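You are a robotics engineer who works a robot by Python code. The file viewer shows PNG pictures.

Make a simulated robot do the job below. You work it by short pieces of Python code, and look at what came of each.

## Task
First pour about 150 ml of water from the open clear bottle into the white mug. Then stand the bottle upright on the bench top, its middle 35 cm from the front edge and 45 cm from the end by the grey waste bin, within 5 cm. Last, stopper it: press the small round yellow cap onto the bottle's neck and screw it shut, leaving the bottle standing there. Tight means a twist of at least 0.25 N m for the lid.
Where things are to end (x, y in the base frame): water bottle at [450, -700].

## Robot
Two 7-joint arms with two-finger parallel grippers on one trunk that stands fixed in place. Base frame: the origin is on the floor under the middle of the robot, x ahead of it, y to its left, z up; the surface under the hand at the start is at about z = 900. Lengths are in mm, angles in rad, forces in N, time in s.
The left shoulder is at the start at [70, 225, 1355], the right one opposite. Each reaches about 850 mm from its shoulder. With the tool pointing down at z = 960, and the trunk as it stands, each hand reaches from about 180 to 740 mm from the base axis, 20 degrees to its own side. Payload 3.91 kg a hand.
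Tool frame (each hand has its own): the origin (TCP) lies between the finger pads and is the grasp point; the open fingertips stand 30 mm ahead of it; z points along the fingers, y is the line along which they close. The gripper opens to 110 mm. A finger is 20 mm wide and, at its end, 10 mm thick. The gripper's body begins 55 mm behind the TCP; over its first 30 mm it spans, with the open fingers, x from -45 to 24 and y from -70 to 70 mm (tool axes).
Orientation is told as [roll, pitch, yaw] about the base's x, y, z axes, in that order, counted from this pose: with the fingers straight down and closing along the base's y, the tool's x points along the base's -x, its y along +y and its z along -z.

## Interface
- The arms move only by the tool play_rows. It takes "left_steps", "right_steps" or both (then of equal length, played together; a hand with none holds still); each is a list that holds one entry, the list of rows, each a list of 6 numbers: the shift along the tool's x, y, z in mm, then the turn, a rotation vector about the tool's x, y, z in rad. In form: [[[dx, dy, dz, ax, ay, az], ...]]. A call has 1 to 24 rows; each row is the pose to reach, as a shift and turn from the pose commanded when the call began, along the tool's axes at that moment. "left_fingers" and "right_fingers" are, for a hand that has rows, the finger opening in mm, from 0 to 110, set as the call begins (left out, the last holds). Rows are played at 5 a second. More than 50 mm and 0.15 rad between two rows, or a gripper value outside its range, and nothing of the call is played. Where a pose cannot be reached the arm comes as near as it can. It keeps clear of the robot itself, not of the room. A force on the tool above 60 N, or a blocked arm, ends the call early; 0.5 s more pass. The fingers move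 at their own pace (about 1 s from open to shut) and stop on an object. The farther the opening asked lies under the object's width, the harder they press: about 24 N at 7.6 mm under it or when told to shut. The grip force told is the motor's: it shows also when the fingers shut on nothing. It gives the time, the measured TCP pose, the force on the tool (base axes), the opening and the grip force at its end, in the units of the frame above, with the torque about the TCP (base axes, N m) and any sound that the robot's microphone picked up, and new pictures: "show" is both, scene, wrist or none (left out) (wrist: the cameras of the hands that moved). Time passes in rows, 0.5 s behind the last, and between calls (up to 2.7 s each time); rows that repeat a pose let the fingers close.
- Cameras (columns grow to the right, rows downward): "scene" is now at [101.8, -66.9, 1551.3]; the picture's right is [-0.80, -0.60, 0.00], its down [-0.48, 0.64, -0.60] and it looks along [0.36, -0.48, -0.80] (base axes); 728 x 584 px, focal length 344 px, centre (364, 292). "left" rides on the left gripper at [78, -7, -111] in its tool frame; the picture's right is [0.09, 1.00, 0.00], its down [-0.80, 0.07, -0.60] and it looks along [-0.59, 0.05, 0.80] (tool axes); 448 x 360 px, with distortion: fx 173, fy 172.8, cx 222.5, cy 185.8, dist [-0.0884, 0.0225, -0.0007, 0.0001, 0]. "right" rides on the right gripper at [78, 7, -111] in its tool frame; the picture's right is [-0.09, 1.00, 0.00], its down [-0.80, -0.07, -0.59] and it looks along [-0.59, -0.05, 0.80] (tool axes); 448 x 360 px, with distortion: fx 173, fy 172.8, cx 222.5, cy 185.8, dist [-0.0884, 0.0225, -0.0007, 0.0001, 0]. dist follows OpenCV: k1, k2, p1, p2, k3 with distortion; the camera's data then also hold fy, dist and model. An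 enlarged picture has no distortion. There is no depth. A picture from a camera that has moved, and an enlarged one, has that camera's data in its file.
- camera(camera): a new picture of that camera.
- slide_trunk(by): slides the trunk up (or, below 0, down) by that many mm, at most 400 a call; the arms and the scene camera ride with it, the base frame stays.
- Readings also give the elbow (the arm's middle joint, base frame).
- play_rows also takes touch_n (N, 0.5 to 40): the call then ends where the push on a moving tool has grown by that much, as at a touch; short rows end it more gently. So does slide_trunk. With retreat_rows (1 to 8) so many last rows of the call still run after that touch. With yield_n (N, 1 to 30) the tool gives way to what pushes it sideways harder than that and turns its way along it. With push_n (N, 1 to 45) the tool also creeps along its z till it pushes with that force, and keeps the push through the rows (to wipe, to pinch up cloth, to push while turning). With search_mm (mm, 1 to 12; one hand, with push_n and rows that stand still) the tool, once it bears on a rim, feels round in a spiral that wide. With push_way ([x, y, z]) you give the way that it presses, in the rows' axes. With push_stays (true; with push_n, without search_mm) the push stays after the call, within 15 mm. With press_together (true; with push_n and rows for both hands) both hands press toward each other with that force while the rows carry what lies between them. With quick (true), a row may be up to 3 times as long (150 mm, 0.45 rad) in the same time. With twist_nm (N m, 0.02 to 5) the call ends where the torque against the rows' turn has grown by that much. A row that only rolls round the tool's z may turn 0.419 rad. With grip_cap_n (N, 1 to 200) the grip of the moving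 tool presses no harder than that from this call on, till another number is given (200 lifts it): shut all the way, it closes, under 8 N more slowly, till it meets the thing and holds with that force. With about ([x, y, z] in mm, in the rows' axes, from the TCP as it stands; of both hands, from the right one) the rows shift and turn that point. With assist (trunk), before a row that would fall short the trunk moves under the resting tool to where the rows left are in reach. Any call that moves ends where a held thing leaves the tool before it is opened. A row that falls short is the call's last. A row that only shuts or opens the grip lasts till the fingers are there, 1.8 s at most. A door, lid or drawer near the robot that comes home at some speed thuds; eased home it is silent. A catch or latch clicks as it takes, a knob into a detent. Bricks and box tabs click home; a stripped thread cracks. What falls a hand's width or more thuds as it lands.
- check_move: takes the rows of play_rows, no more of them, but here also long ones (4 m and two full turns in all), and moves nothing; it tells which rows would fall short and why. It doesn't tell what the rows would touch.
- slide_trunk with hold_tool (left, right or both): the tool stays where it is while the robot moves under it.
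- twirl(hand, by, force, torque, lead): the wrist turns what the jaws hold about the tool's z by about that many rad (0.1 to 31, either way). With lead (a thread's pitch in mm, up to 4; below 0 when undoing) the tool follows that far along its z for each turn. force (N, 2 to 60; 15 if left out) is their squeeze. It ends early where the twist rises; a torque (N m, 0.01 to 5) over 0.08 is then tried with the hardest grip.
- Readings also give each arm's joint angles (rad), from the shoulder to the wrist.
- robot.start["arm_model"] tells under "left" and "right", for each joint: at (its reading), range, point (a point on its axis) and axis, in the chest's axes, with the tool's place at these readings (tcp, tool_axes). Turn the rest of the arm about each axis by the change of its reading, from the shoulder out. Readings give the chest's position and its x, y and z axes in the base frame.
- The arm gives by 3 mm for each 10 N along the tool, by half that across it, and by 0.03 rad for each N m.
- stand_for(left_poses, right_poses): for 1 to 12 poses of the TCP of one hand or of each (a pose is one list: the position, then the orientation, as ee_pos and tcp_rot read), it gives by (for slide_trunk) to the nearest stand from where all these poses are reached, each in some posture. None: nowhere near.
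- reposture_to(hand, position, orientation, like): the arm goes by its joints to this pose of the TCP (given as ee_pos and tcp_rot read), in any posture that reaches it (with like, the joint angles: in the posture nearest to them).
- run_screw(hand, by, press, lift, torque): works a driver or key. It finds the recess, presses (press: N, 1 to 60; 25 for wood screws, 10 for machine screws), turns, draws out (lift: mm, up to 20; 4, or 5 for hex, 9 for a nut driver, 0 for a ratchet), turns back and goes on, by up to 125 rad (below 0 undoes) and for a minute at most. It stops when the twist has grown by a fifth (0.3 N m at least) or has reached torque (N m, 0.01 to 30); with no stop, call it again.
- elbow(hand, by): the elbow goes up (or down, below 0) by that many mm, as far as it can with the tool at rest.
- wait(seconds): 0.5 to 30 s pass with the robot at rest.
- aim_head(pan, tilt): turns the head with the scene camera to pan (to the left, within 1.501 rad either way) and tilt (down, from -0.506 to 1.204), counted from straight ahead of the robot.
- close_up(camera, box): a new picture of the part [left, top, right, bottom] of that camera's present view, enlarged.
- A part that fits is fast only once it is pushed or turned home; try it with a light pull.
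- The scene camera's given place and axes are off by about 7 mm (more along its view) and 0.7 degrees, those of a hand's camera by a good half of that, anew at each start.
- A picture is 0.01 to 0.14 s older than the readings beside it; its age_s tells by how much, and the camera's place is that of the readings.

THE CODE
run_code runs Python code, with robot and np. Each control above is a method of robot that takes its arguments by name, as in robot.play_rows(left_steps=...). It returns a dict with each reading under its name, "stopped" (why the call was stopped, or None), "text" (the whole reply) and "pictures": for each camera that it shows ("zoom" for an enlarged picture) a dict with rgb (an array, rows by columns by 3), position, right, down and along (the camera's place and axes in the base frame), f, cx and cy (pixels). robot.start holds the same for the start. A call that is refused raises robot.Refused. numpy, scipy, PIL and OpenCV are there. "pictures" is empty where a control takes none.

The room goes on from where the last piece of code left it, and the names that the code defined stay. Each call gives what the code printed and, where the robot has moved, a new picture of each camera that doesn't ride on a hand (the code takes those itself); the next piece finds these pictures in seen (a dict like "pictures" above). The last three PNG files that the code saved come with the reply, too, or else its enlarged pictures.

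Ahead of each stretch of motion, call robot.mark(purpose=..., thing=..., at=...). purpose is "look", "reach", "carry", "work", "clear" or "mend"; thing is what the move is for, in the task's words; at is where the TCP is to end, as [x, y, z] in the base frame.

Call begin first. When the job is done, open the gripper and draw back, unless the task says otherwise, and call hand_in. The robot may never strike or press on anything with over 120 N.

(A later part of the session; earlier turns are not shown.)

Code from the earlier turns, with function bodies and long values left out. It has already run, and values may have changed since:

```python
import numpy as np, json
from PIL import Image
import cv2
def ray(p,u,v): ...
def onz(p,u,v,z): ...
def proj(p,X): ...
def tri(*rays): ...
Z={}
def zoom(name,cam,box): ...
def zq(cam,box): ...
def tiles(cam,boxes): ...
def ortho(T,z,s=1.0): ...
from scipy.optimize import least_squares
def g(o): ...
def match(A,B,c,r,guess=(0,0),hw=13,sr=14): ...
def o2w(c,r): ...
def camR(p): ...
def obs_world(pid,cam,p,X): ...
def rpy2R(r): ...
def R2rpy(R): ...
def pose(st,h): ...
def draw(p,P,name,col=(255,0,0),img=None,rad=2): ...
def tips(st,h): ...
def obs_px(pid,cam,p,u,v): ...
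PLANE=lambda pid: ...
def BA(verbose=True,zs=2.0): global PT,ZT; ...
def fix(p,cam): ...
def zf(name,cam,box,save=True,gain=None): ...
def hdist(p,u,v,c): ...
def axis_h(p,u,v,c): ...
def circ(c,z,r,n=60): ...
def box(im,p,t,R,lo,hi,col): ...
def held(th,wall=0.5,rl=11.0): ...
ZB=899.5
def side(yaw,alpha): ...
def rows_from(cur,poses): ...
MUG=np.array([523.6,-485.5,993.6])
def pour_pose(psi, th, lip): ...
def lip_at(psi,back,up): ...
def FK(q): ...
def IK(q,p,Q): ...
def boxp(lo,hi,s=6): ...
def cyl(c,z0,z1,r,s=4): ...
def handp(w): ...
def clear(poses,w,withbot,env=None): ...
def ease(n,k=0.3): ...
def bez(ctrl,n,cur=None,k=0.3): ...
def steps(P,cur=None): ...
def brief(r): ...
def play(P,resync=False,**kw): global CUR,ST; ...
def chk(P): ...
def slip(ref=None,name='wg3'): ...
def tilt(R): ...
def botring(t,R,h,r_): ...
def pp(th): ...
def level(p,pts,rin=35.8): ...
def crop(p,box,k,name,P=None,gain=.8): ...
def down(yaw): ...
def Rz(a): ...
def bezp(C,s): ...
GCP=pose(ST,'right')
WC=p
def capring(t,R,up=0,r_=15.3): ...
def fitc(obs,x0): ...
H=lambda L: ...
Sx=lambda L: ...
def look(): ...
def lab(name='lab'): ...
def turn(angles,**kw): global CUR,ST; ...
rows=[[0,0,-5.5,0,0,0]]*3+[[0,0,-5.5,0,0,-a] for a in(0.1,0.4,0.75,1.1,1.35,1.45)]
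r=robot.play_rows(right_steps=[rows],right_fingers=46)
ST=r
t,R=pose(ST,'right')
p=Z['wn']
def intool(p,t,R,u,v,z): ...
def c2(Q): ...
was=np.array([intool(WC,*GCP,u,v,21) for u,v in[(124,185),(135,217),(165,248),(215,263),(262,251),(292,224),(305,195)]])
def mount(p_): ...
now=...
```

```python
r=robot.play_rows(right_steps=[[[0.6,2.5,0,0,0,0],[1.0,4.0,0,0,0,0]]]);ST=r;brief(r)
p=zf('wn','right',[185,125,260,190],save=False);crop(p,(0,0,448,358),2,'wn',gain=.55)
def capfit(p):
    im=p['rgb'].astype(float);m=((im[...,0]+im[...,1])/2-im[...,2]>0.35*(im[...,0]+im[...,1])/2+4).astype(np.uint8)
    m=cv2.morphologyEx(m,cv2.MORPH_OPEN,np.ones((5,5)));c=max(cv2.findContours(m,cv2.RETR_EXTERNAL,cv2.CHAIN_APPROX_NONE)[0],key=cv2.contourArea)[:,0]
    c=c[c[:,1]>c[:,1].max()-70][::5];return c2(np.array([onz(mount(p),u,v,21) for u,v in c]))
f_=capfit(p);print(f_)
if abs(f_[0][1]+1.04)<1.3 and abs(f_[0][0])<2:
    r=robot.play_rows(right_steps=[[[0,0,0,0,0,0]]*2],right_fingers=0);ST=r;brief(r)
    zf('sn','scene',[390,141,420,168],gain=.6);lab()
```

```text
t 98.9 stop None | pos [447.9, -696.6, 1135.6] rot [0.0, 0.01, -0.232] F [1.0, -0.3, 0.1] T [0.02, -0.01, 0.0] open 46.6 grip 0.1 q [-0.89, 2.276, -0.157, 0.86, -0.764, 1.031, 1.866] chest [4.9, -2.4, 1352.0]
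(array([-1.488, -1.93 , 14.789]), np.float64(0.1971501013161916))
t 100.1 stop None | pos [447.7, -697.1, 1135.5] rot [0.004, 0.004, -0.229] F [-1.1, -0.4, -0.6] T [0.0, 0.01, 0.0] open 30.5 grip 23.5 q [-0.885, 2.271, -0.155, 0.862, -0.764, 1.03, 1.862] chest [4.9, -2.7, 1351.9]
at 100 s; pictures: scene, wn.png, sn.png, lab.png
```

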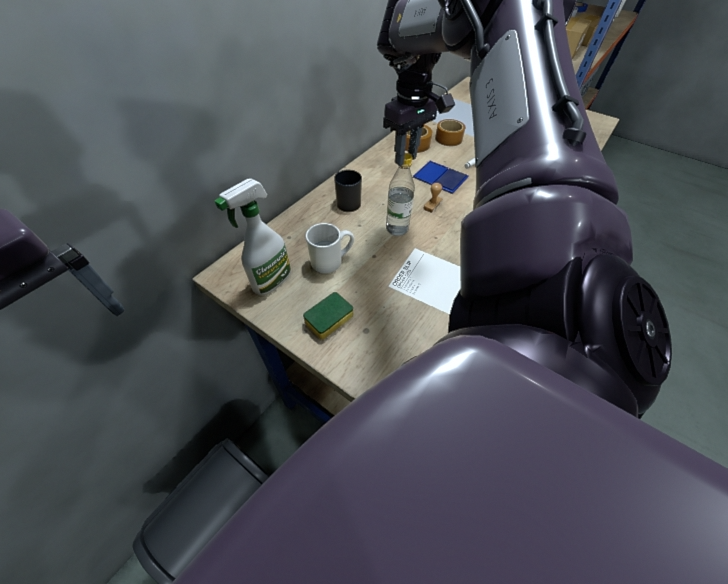

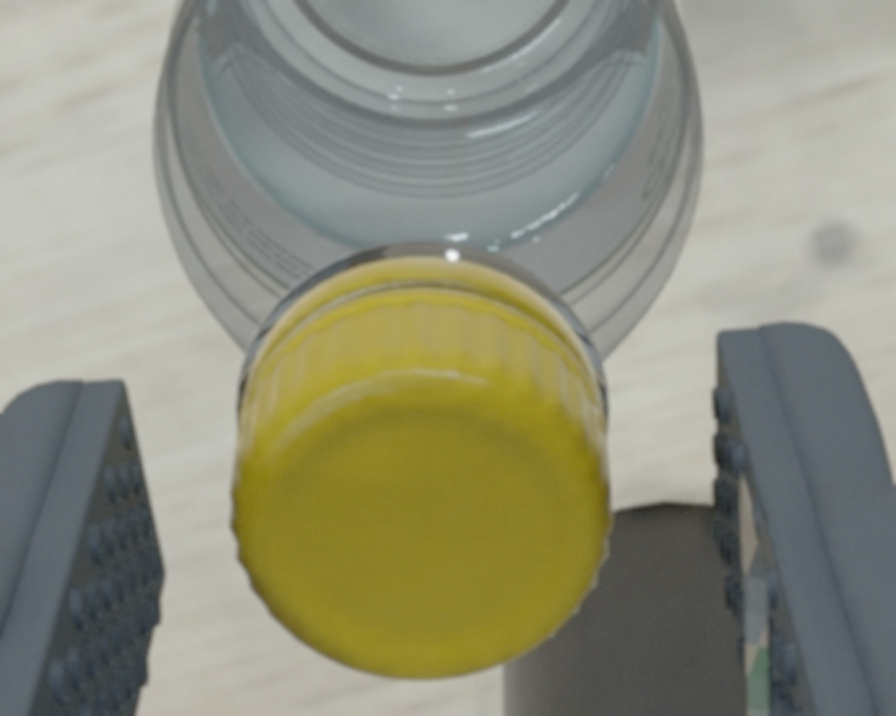

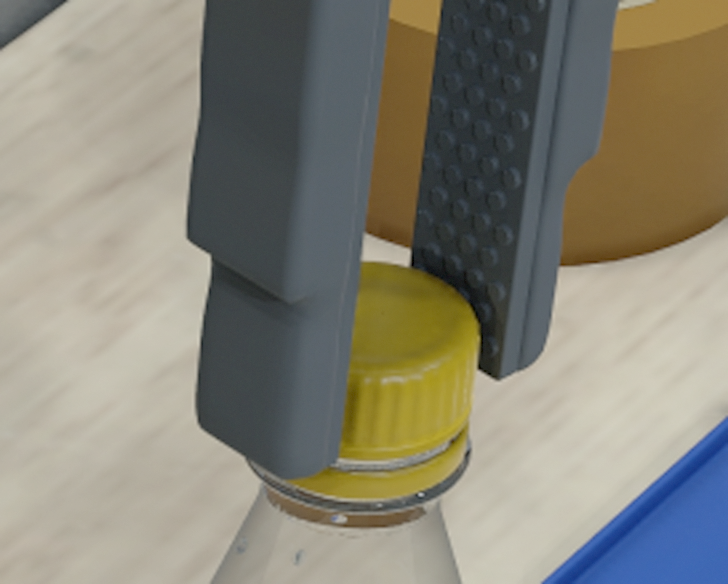

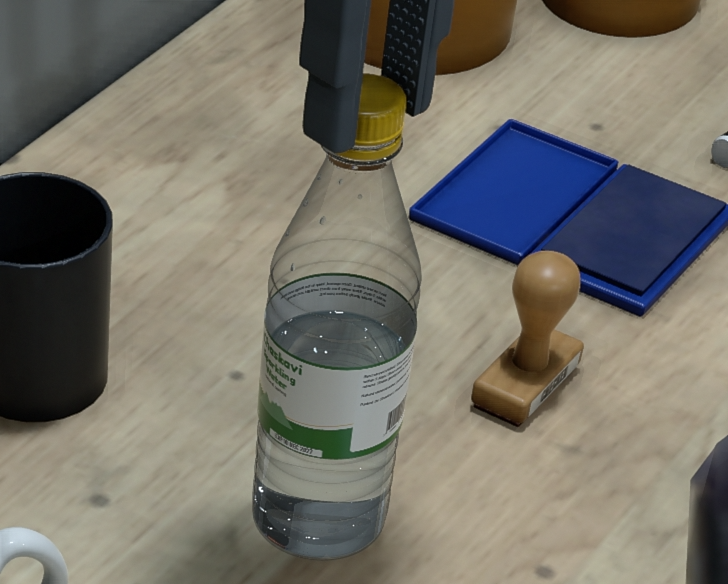

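```python
robot.mark(purpose='work',thing='yellow cap: screw tight',at=[448.,-697.,1135.])
rows=[[-1.0*f,-2.2*f,0,0,0,0] for f in(.2,.45,.7,.9,1,1)]+[[-1.0,-2.2,0,0,0,a] for a in(.05,.13,.23,.33,.43,.53,.63,.73,.83,.9)]
r=robot.play_rows(right_steps=[rows],about=[-1.5,0,32],push_n=36,twist_nm=0.33);ST=r;brief(r);print(r['text'].split('\n')[-1])
p=zf('wn','right',[185,125,260,190],save=False);crop(p,(0,0,448,358),2,'wn',gain=.55)
zf('sn','scene',[390,141,420,168],gain=.6);lab();pass
```

```text
t 105.3 stop None | pos [450.9, -696.0, 1133.9] rot [0.006, -0.015, -1.119] F [1.3, -4.3, 36.2] T [-0.17, -0.1, 0.26] open 30.6 grip 23.9 q [-1.052, 2.236, 0.101, 0.675, -1.018, 0.981, 2.522] chest [0.1, 2.4, 1351.9]
head pan, tilt: [-0.932, 0.922]
at 105 s; pictures: scene, wn.png, sn.png, lab.png
```

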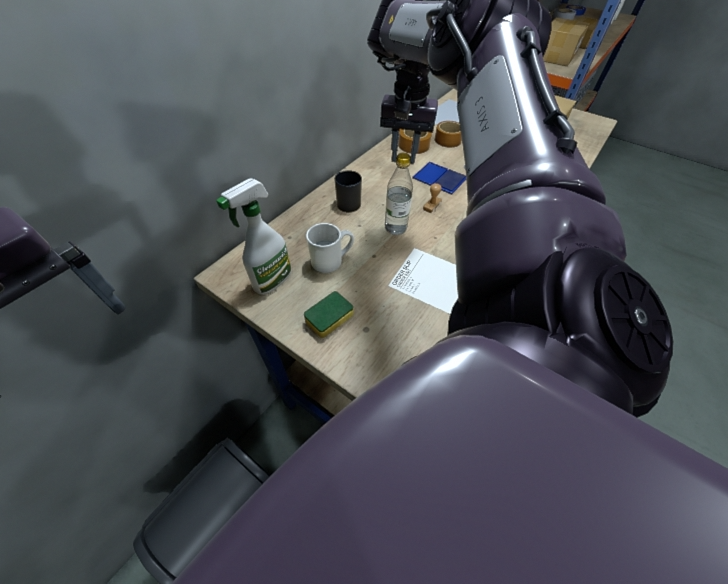

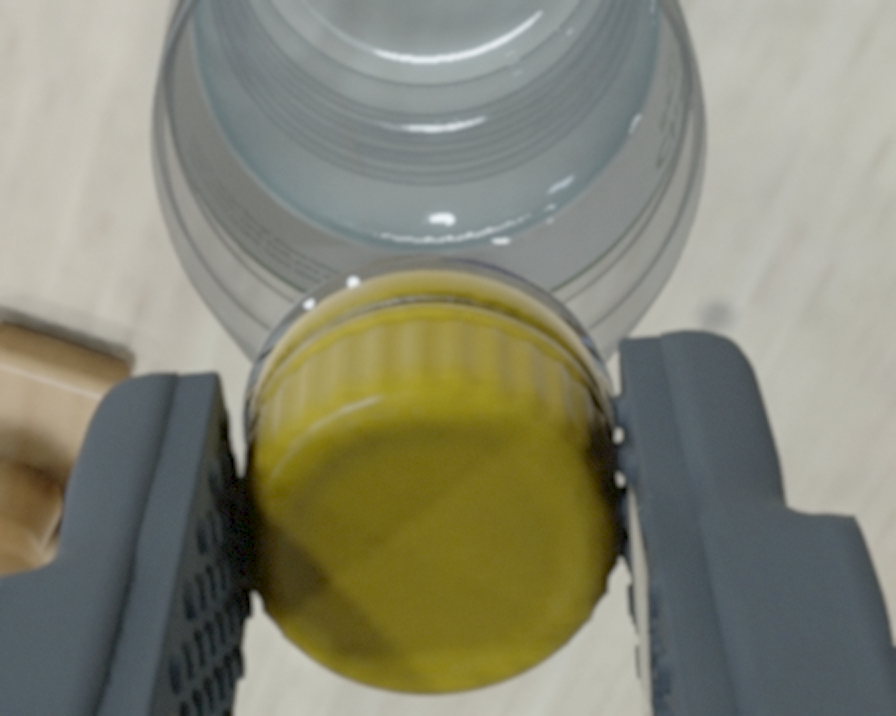

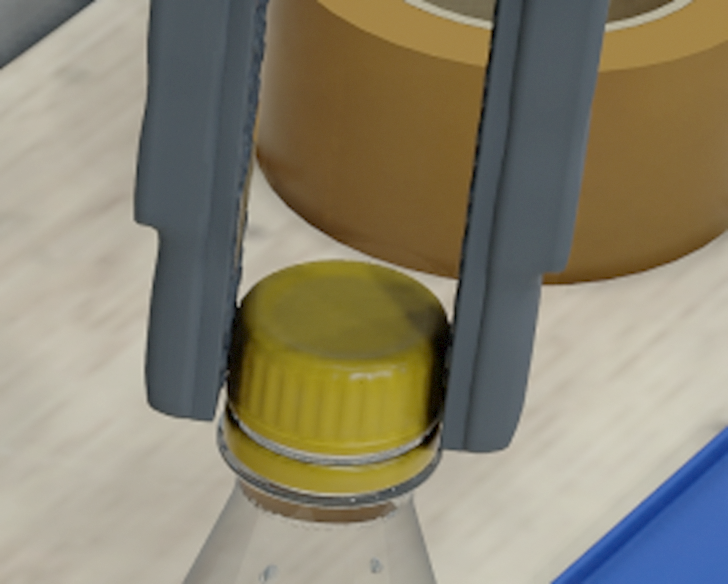

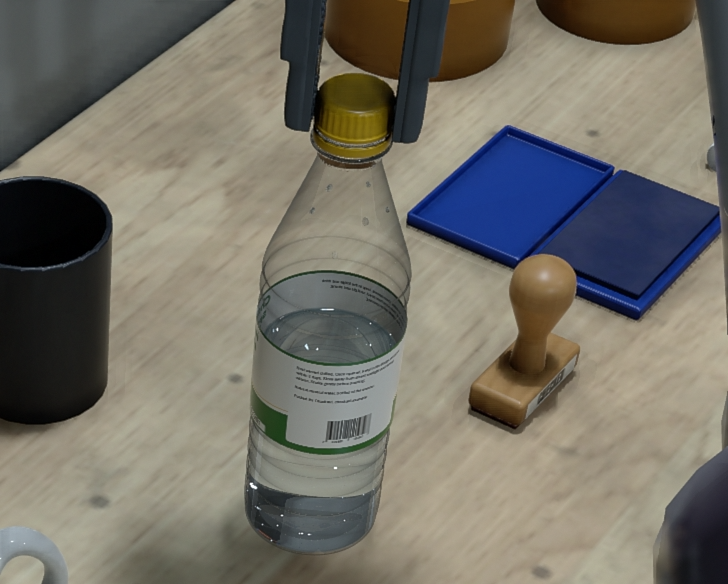

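```python
def cop(r):
    F=np.array(r.get('right_mean force') or r['right_wrist_force']);T=r['right_torque'];N=F[2]+2.9
    print('meanF',F,'cop mm',round((-0.235*F[0]-T[1])/N*1000,1),round((T[0]-0.235*F[1])/N*1000,1))
def nudge(d,n=3,**kw):
    global ST
    R=pose(ST,'right')[1];v=R.T@np.r_[d,0]
    rows=[[float(v[0]*f),float(v[1]*f),0,0,0,0] for f in[.5]+[1]*n]
    r=robot.play_rows(right_steps=[rows],**kw);ST=r;brief(r);cop(r);return r
r=nudge([0.7,-3.2],push_n=36)
```

```text
t 106.2 stop None | pos [452.9, -697.6, 1134.3] rot [0.008, -0.009, -1.123] F [-0.9, 2.7, 38.6] T [-0.03, 0.0, 0.16] open 30.5 grip 24.0 q [-1.079, 2.241, 0.094, 0.646, -1.004, 1.014, 2.529] chest [0.8, 4.3, 1351.4]
meanF [-0.76  1.28 35.9 ] cop mm 4.6 -8.5
at 106 s; pictures: scene
```

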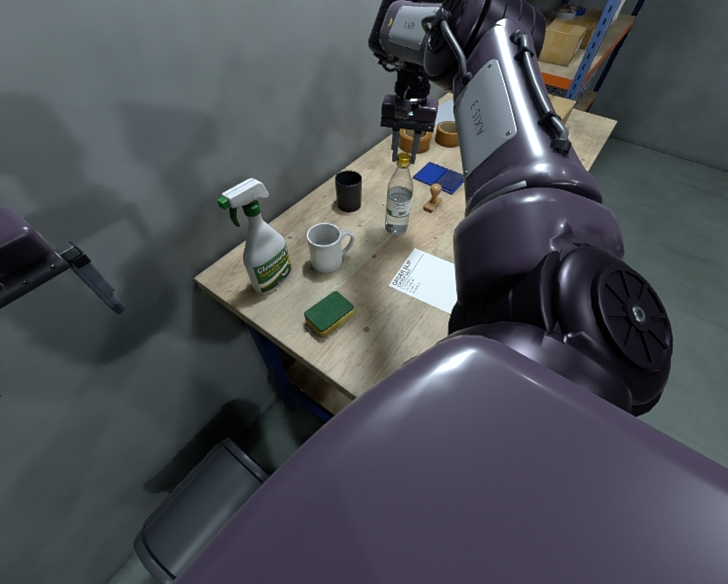

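```python
W0=zq('right',[185,85,260,150])
rows=[[0,0,0,0,0,a] for a in(.04,.08,.12,.16,.20)]
r=robot.play_rows(right_steps=[rows],about=[-2,0,32],twist_nm=0.18);ST=r;brief(r);cop(r);print(r['text'].split('\n')[-1])
W1=zq('right',[185,85,260,150])
Image.fromarray((255*(np.hstack([W0['rgb'],W1['rgb']])/255.)**.6).astype(np.uint8)).save('cmp.png')
zf('sn','scene',[390,141,420,168],gain=.6);lab();pass
```

```text
t 108.7 stop None | pos [453.7, -698.0, 1133.9] rot [0.016, -0.017, -1.316] F [1.3, -1.0, 35.4] T [-0.13, -0.01, 0.3] open 30.5 grip 23.9 q [-1.089, 2.229, 0.155, 0.63, -1.061, 0.972, 2.667] chest [1.3, 3.8, 1351.4]
meanF [ 1.3 -1.  35.4] cop mm -7.7 2.7
head pan, tilt: [-0.932, 0.922]
at 109 s; pictures: scene, cmp.png, sn.png, lab.png
```

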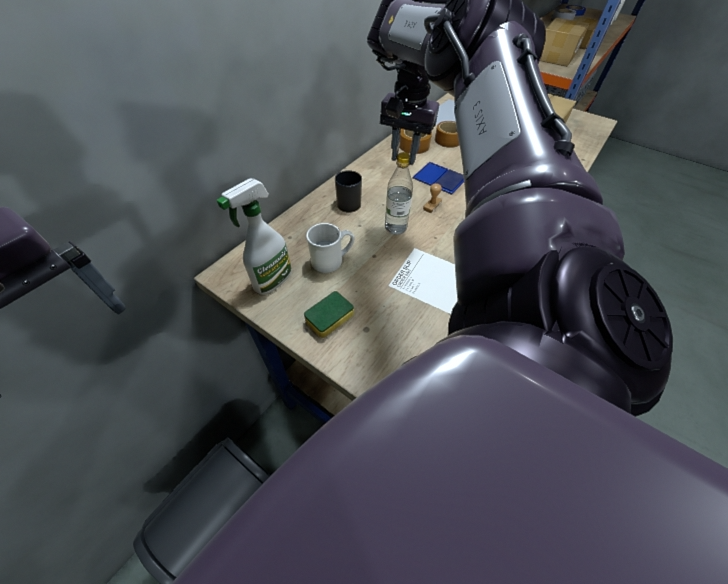

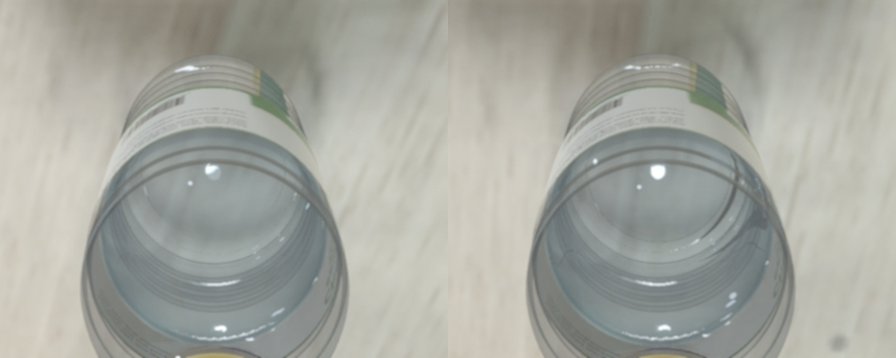

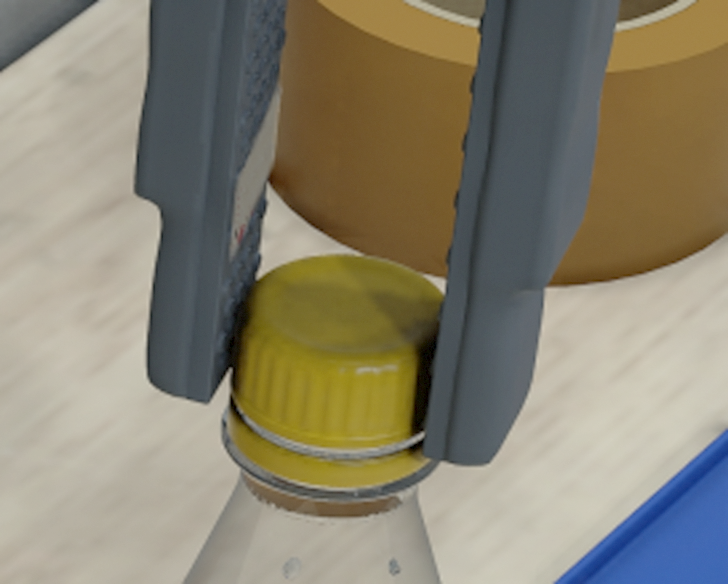

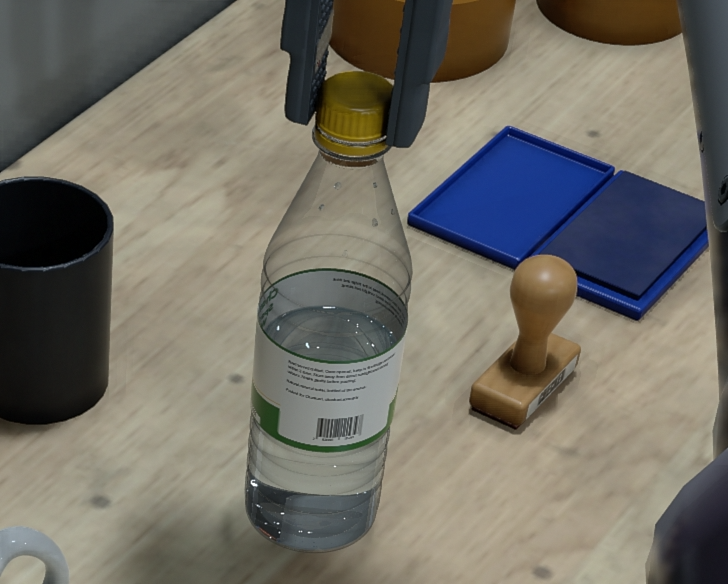

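```python
for i in range(2):
    w=robot.wait(seconds=0.5);ST=w;print(w['t'],w['right_torque'],w['right_mean force'],w['right_tcp_rot'],'left (unloaded)',w['left_torque'])
```

```text
109.2 [-0.14, -0.12, 0.31] [1.24, -0.68, 35.45] [0.009, -0.012, -1.319] left (unloaded) [-0.02, -0.03, 0.0]
109.7 [-0.14, -0.08, 0.25] [1.15, -0.82, 34.68] [0.01, -0.012, -1.32] left (unloaded) [-0.02, -0.01, 0.04]
at 110 s; pictures: scene
```

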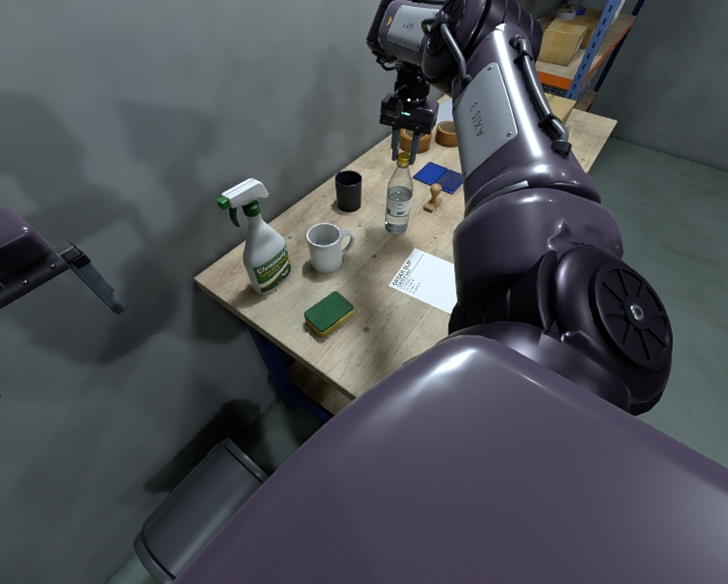

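```python
old=Z['wn'];p=zf('wn_new','right',[185,125,260,190],save=False)
def unwrap(p,z,r_):
    q=mount(p);f_=capfit(p)[0];a=np.radians(np.linspace(-60,60,720));out=[]
    for zz in np.linspace(z[0],z[1],100):
        uv=proj(q,np.stack([f_[0]+r_*np.cos(a),f_[1]+r_*np.sin(a),np.full(720,zz)],1)).astype(np.float32)
        out.append(cv2.remap(p['rgb'],uv[None,:,0],uv[None,:,1],cv2.INTER_CUBIC)[0])
    print(f_);return np.array(out)
U=[unwrap(x,(38,18),15.4) for x in(old,p)]
Image.fromarray((255*(np.vstack(U)/255.)**.5).astype(np.uint8)).save('rib.png')
sig=[u[45:70].astype(float).mean((0,2)) for u in U];sig=[s-cv2.GaussianBlur(s[None],(0,0),25)[0] for s in sig]
cor=[np.dot(sig[0][100:620],sig[1][100+k:620+k]) for k in range(-30,31)];print('rib shift deg',(np.argmax(cor)-30)/6,np.round(cor)[::3])
crop(p,(0,0,448,358),2,'wn',gain=.55)
```

```text
[-3.921 -1.311 14.119]
[-4.21  -1.308 14.275]
rib shift deg -1.6666666666666667 [-1589.   196.  1998.  3703.  5193.  6341.  7037.  7202.  6820.  5932.
  4637.  3054.  1310.  -477. -2206. -3780. -5089. -6026. -6503. -6474.
 -5955.]
at 110 s; pictures: rib.png, wn.png
```

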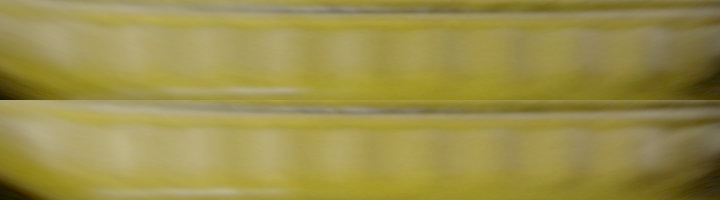

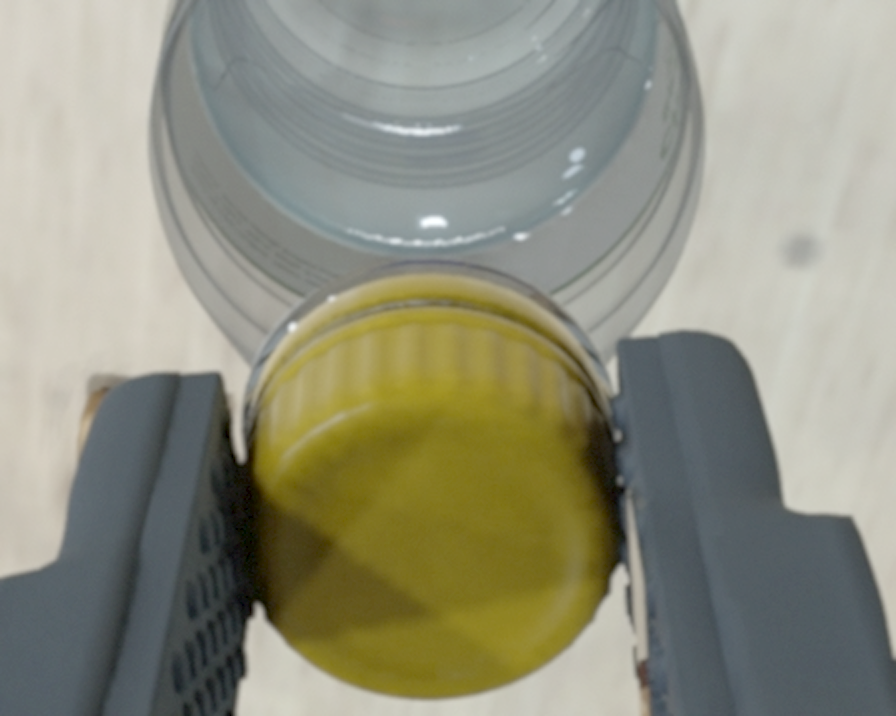

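```python
W0=zq('right',[185,85,260,150]);old=Z['wn_new']
R=pose(ST,'right')[1];v=R.T@np.array([0.9,-1.0,0])
rows=[[float(v[0]*f),float(v[1]*f),0,0,0,a] for f,a in((.3,0),(.5,0),(.6,.04),(.7,.08),(.8,.12),(.9,.16),(1,.2))]
r=robot.play_rows(right_steps=[rows],about=[-3,0,32],push_n=41,twist_nm=0.15);ST=r;brief(r);cop(r);print(r['text'].split('\n')[-1])
W1=zq('right',[185,85,260,150])
Image.fromarray((255*(np.hstack([W0['rgb'],W1['rgb']])/255.)**.6).astype(np.uint8)).save('cmp.png')
p=zf('wn_new','right',[185,125,260,190],save=False)
U=[unwrap(x,(38,18),15.4) for x in(old,p)]
sig=[u[45:70].astype(float).mean((0,2)) for u in U];sig=[s-cv2.GaussianBlur(s[None],(0,0),25)[0] for s in sig]
cor=[np.dot(sig[0][100:620],sig[1][100+k:620+k]) for k in range(-30,31)];print('rib shift deg',(np.argmax(cor)-30)/6)
zf('sn','scene',[390,141,420,168],gain=.6);lab();pass
```

```text
t 111.8 stop stopped in row 6 (right hand): the torque grew by the amount asked; the commanded pose is now the measured one | pos [456.2, -702.4, 1131.8] rot [0.011, -0.007, -1.432] F [-0.2, 2.5, 8.0] T [0.17, 0.0, -0.01] open 30.4 grip 23.8 q [-1.112, 2.239, 0.166, 0.593, -1.094, 0.991, 2.752] chest [5.9, -3.6, 1350.5]
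meanF [-0.2  2.5  8. ] cop mm 4.3 -38.3
stopped in row 6 (right hand): the torque grew by the amount asked; the commanded pose is now the measured one
[-4.21  -1.308 14.275]
[-5.327 -1.441 14.362]
rib shift deg -3.3333333333333335
at 112 s; pictures: scene, cmp.png, sn.png, lab.png
```

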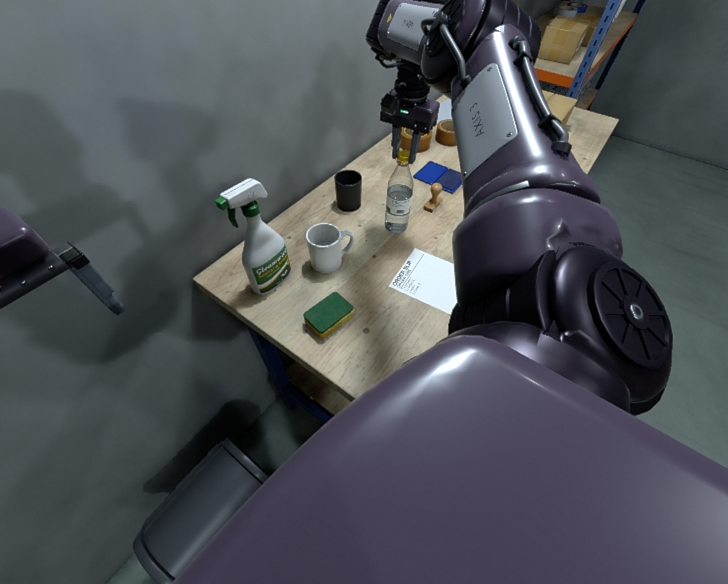

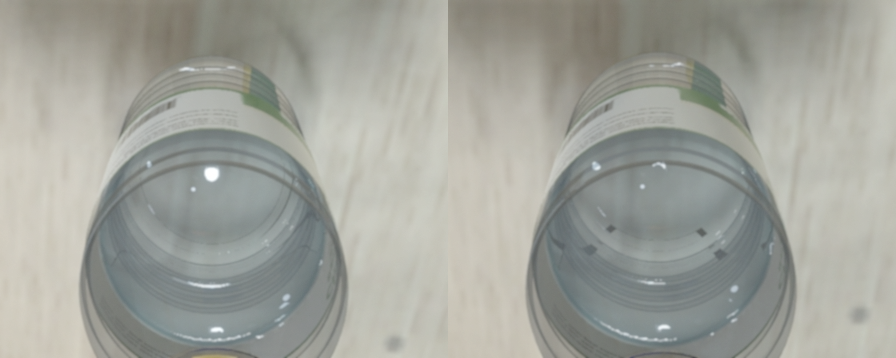

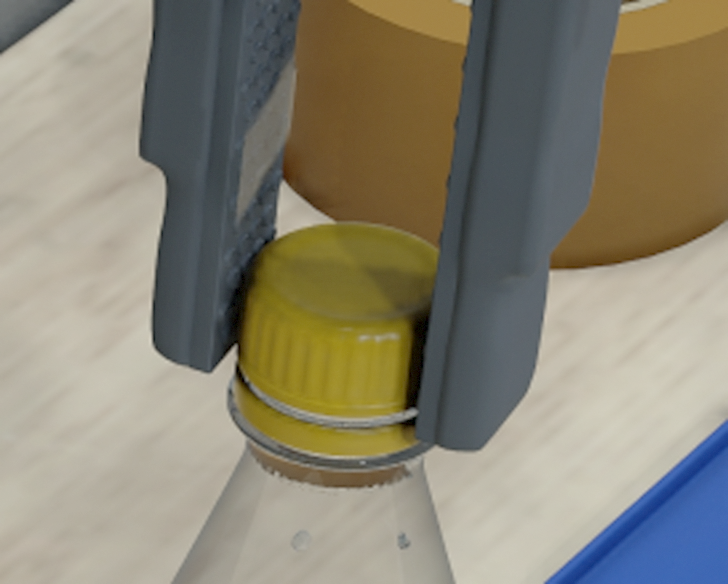

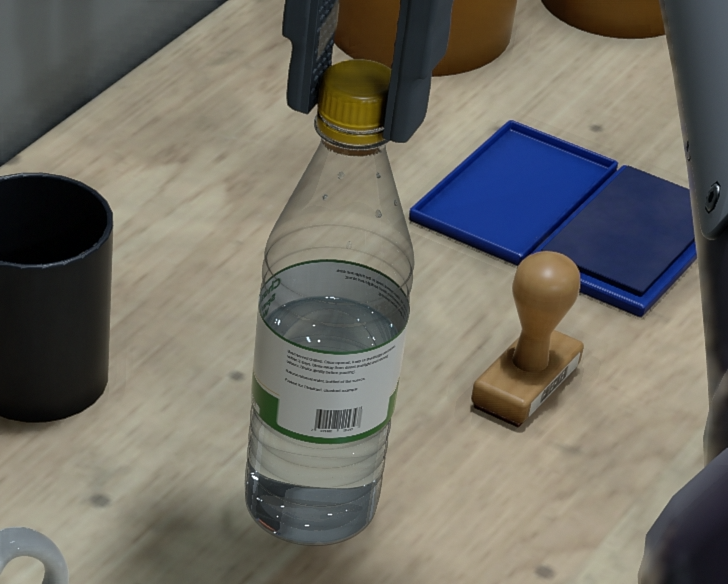

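```python
CUR=pose(ST,'right');S=(CUR[0]+[0,1.5,3.5],CUR[1]);END=(CUR[0]+[-70,60,105],CUR[1])
robot.mark(purpose='clear',thing='yellow cap',at=[float(v) for v in END[0]])
P=[S]*4+bez([(S[0]+[0,0,60],S[1]),(S[0]+[0,0,90],S[1]),END],9,cur=S)
print(steps(P))
r=play(P,right_fingers=70)
lab();zf('sn','scene',[388,140,418,167],gain=.6);zf('all','scene',[200,130,460,340]);pass
```

```text
(np.float64(24.245857892454485), 0.0)
t 114.9 stop None | pos [384.6, -642.6, 1233.3] rot [0.01, -0.012, -1.431] F [0.4, -0.1, -0.2] T [0.0, -0.03, -0.01] open 69.5 grip 0.0 q [-0.236, 2.217, -0.206, 1.248, -1.299, 0.737, 2.803] chest [4.6, -2.5, 1351.2]
err [-1.6 -0.2 -3.5] [-0.29  0.02  0.06]
at 115 s; pictures: scene, lab.png, sn.png, all.png
```

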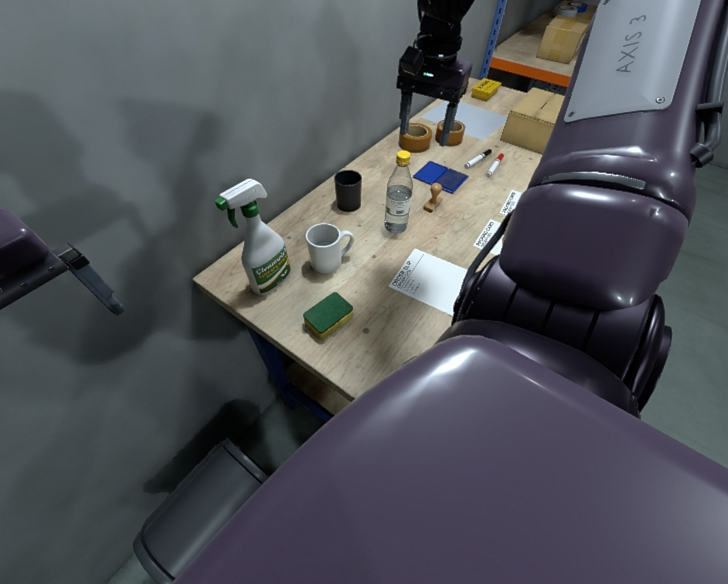

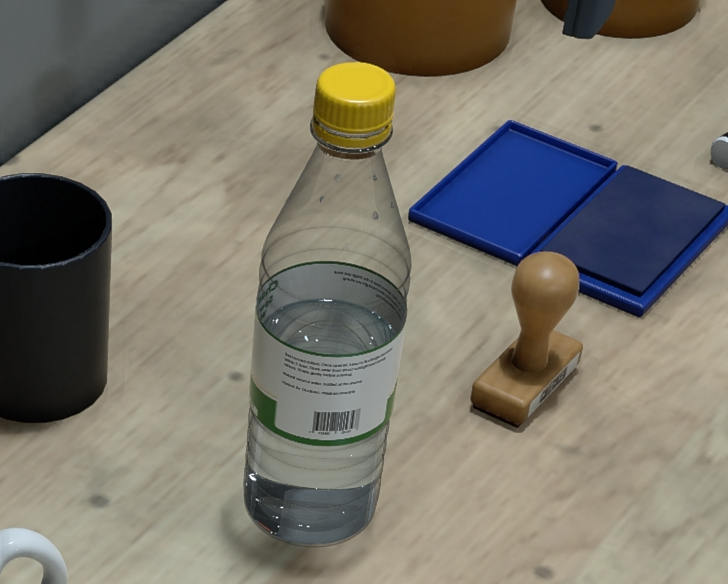

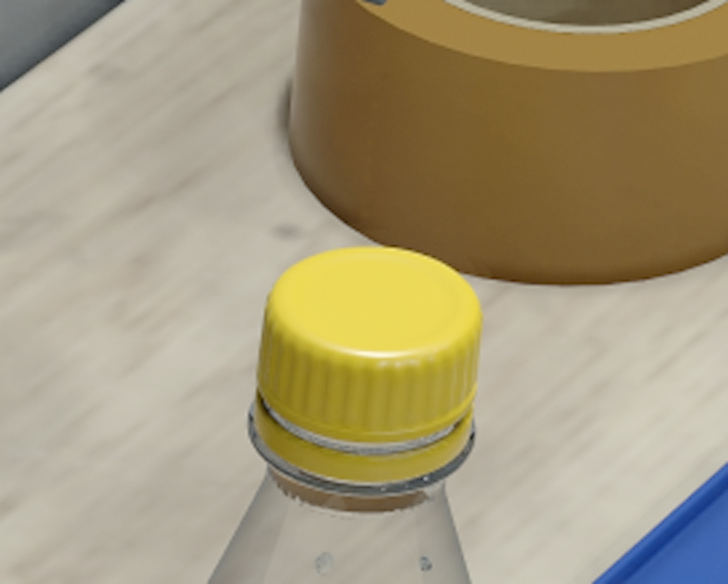

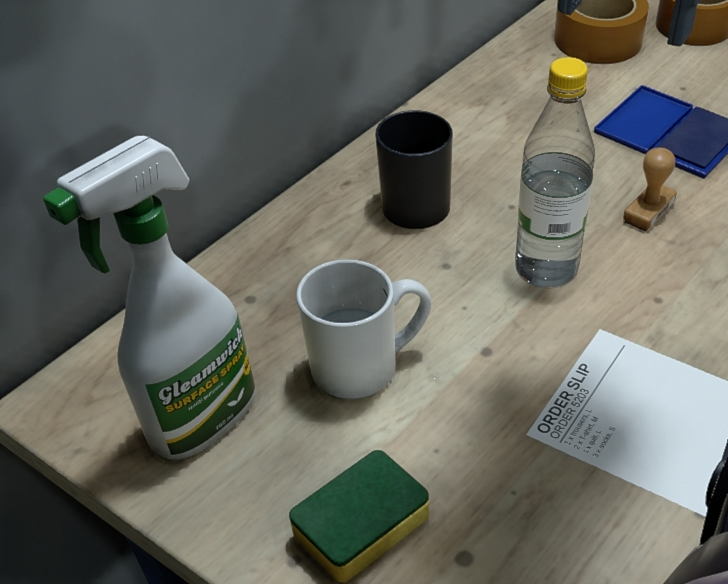

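```python
print('cap top at',onz(Z['sn'],374,300,ZB+213.5),'flange',onz(Z['sn'],362,430,ZB+196))
p=zf('fin','scene',[296,216,366,286]);draw(p,circ(MUG,MUG[2]-2,40),'fin',rad=1)
zf('finr','right',[60,0,390,220]);pass
```

```text
cap top at [ 459.589 -706.549 1113.   ] flange [ 457.043 -702.619 1095.5  ]
at 115 s; pictures: fin.png, finr.png
```

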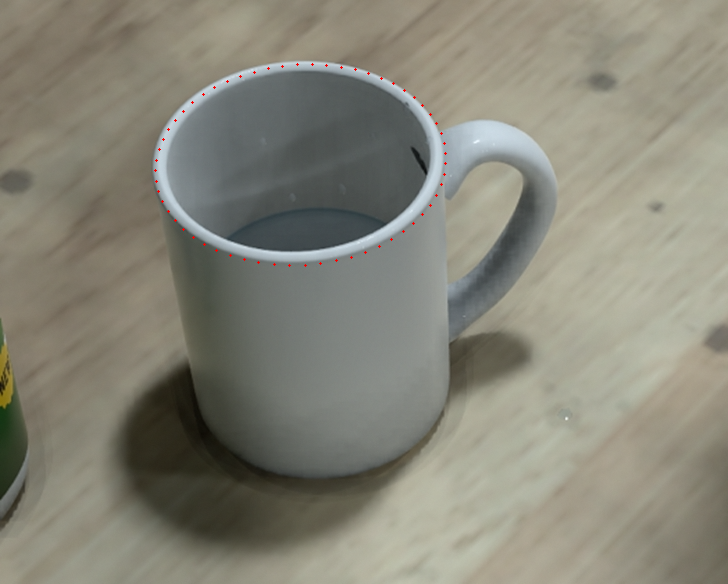

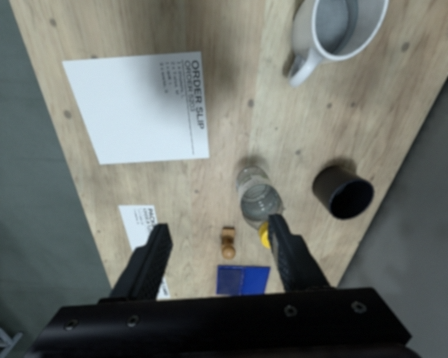

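Request:
hand_in()

```text
Handed in.
```

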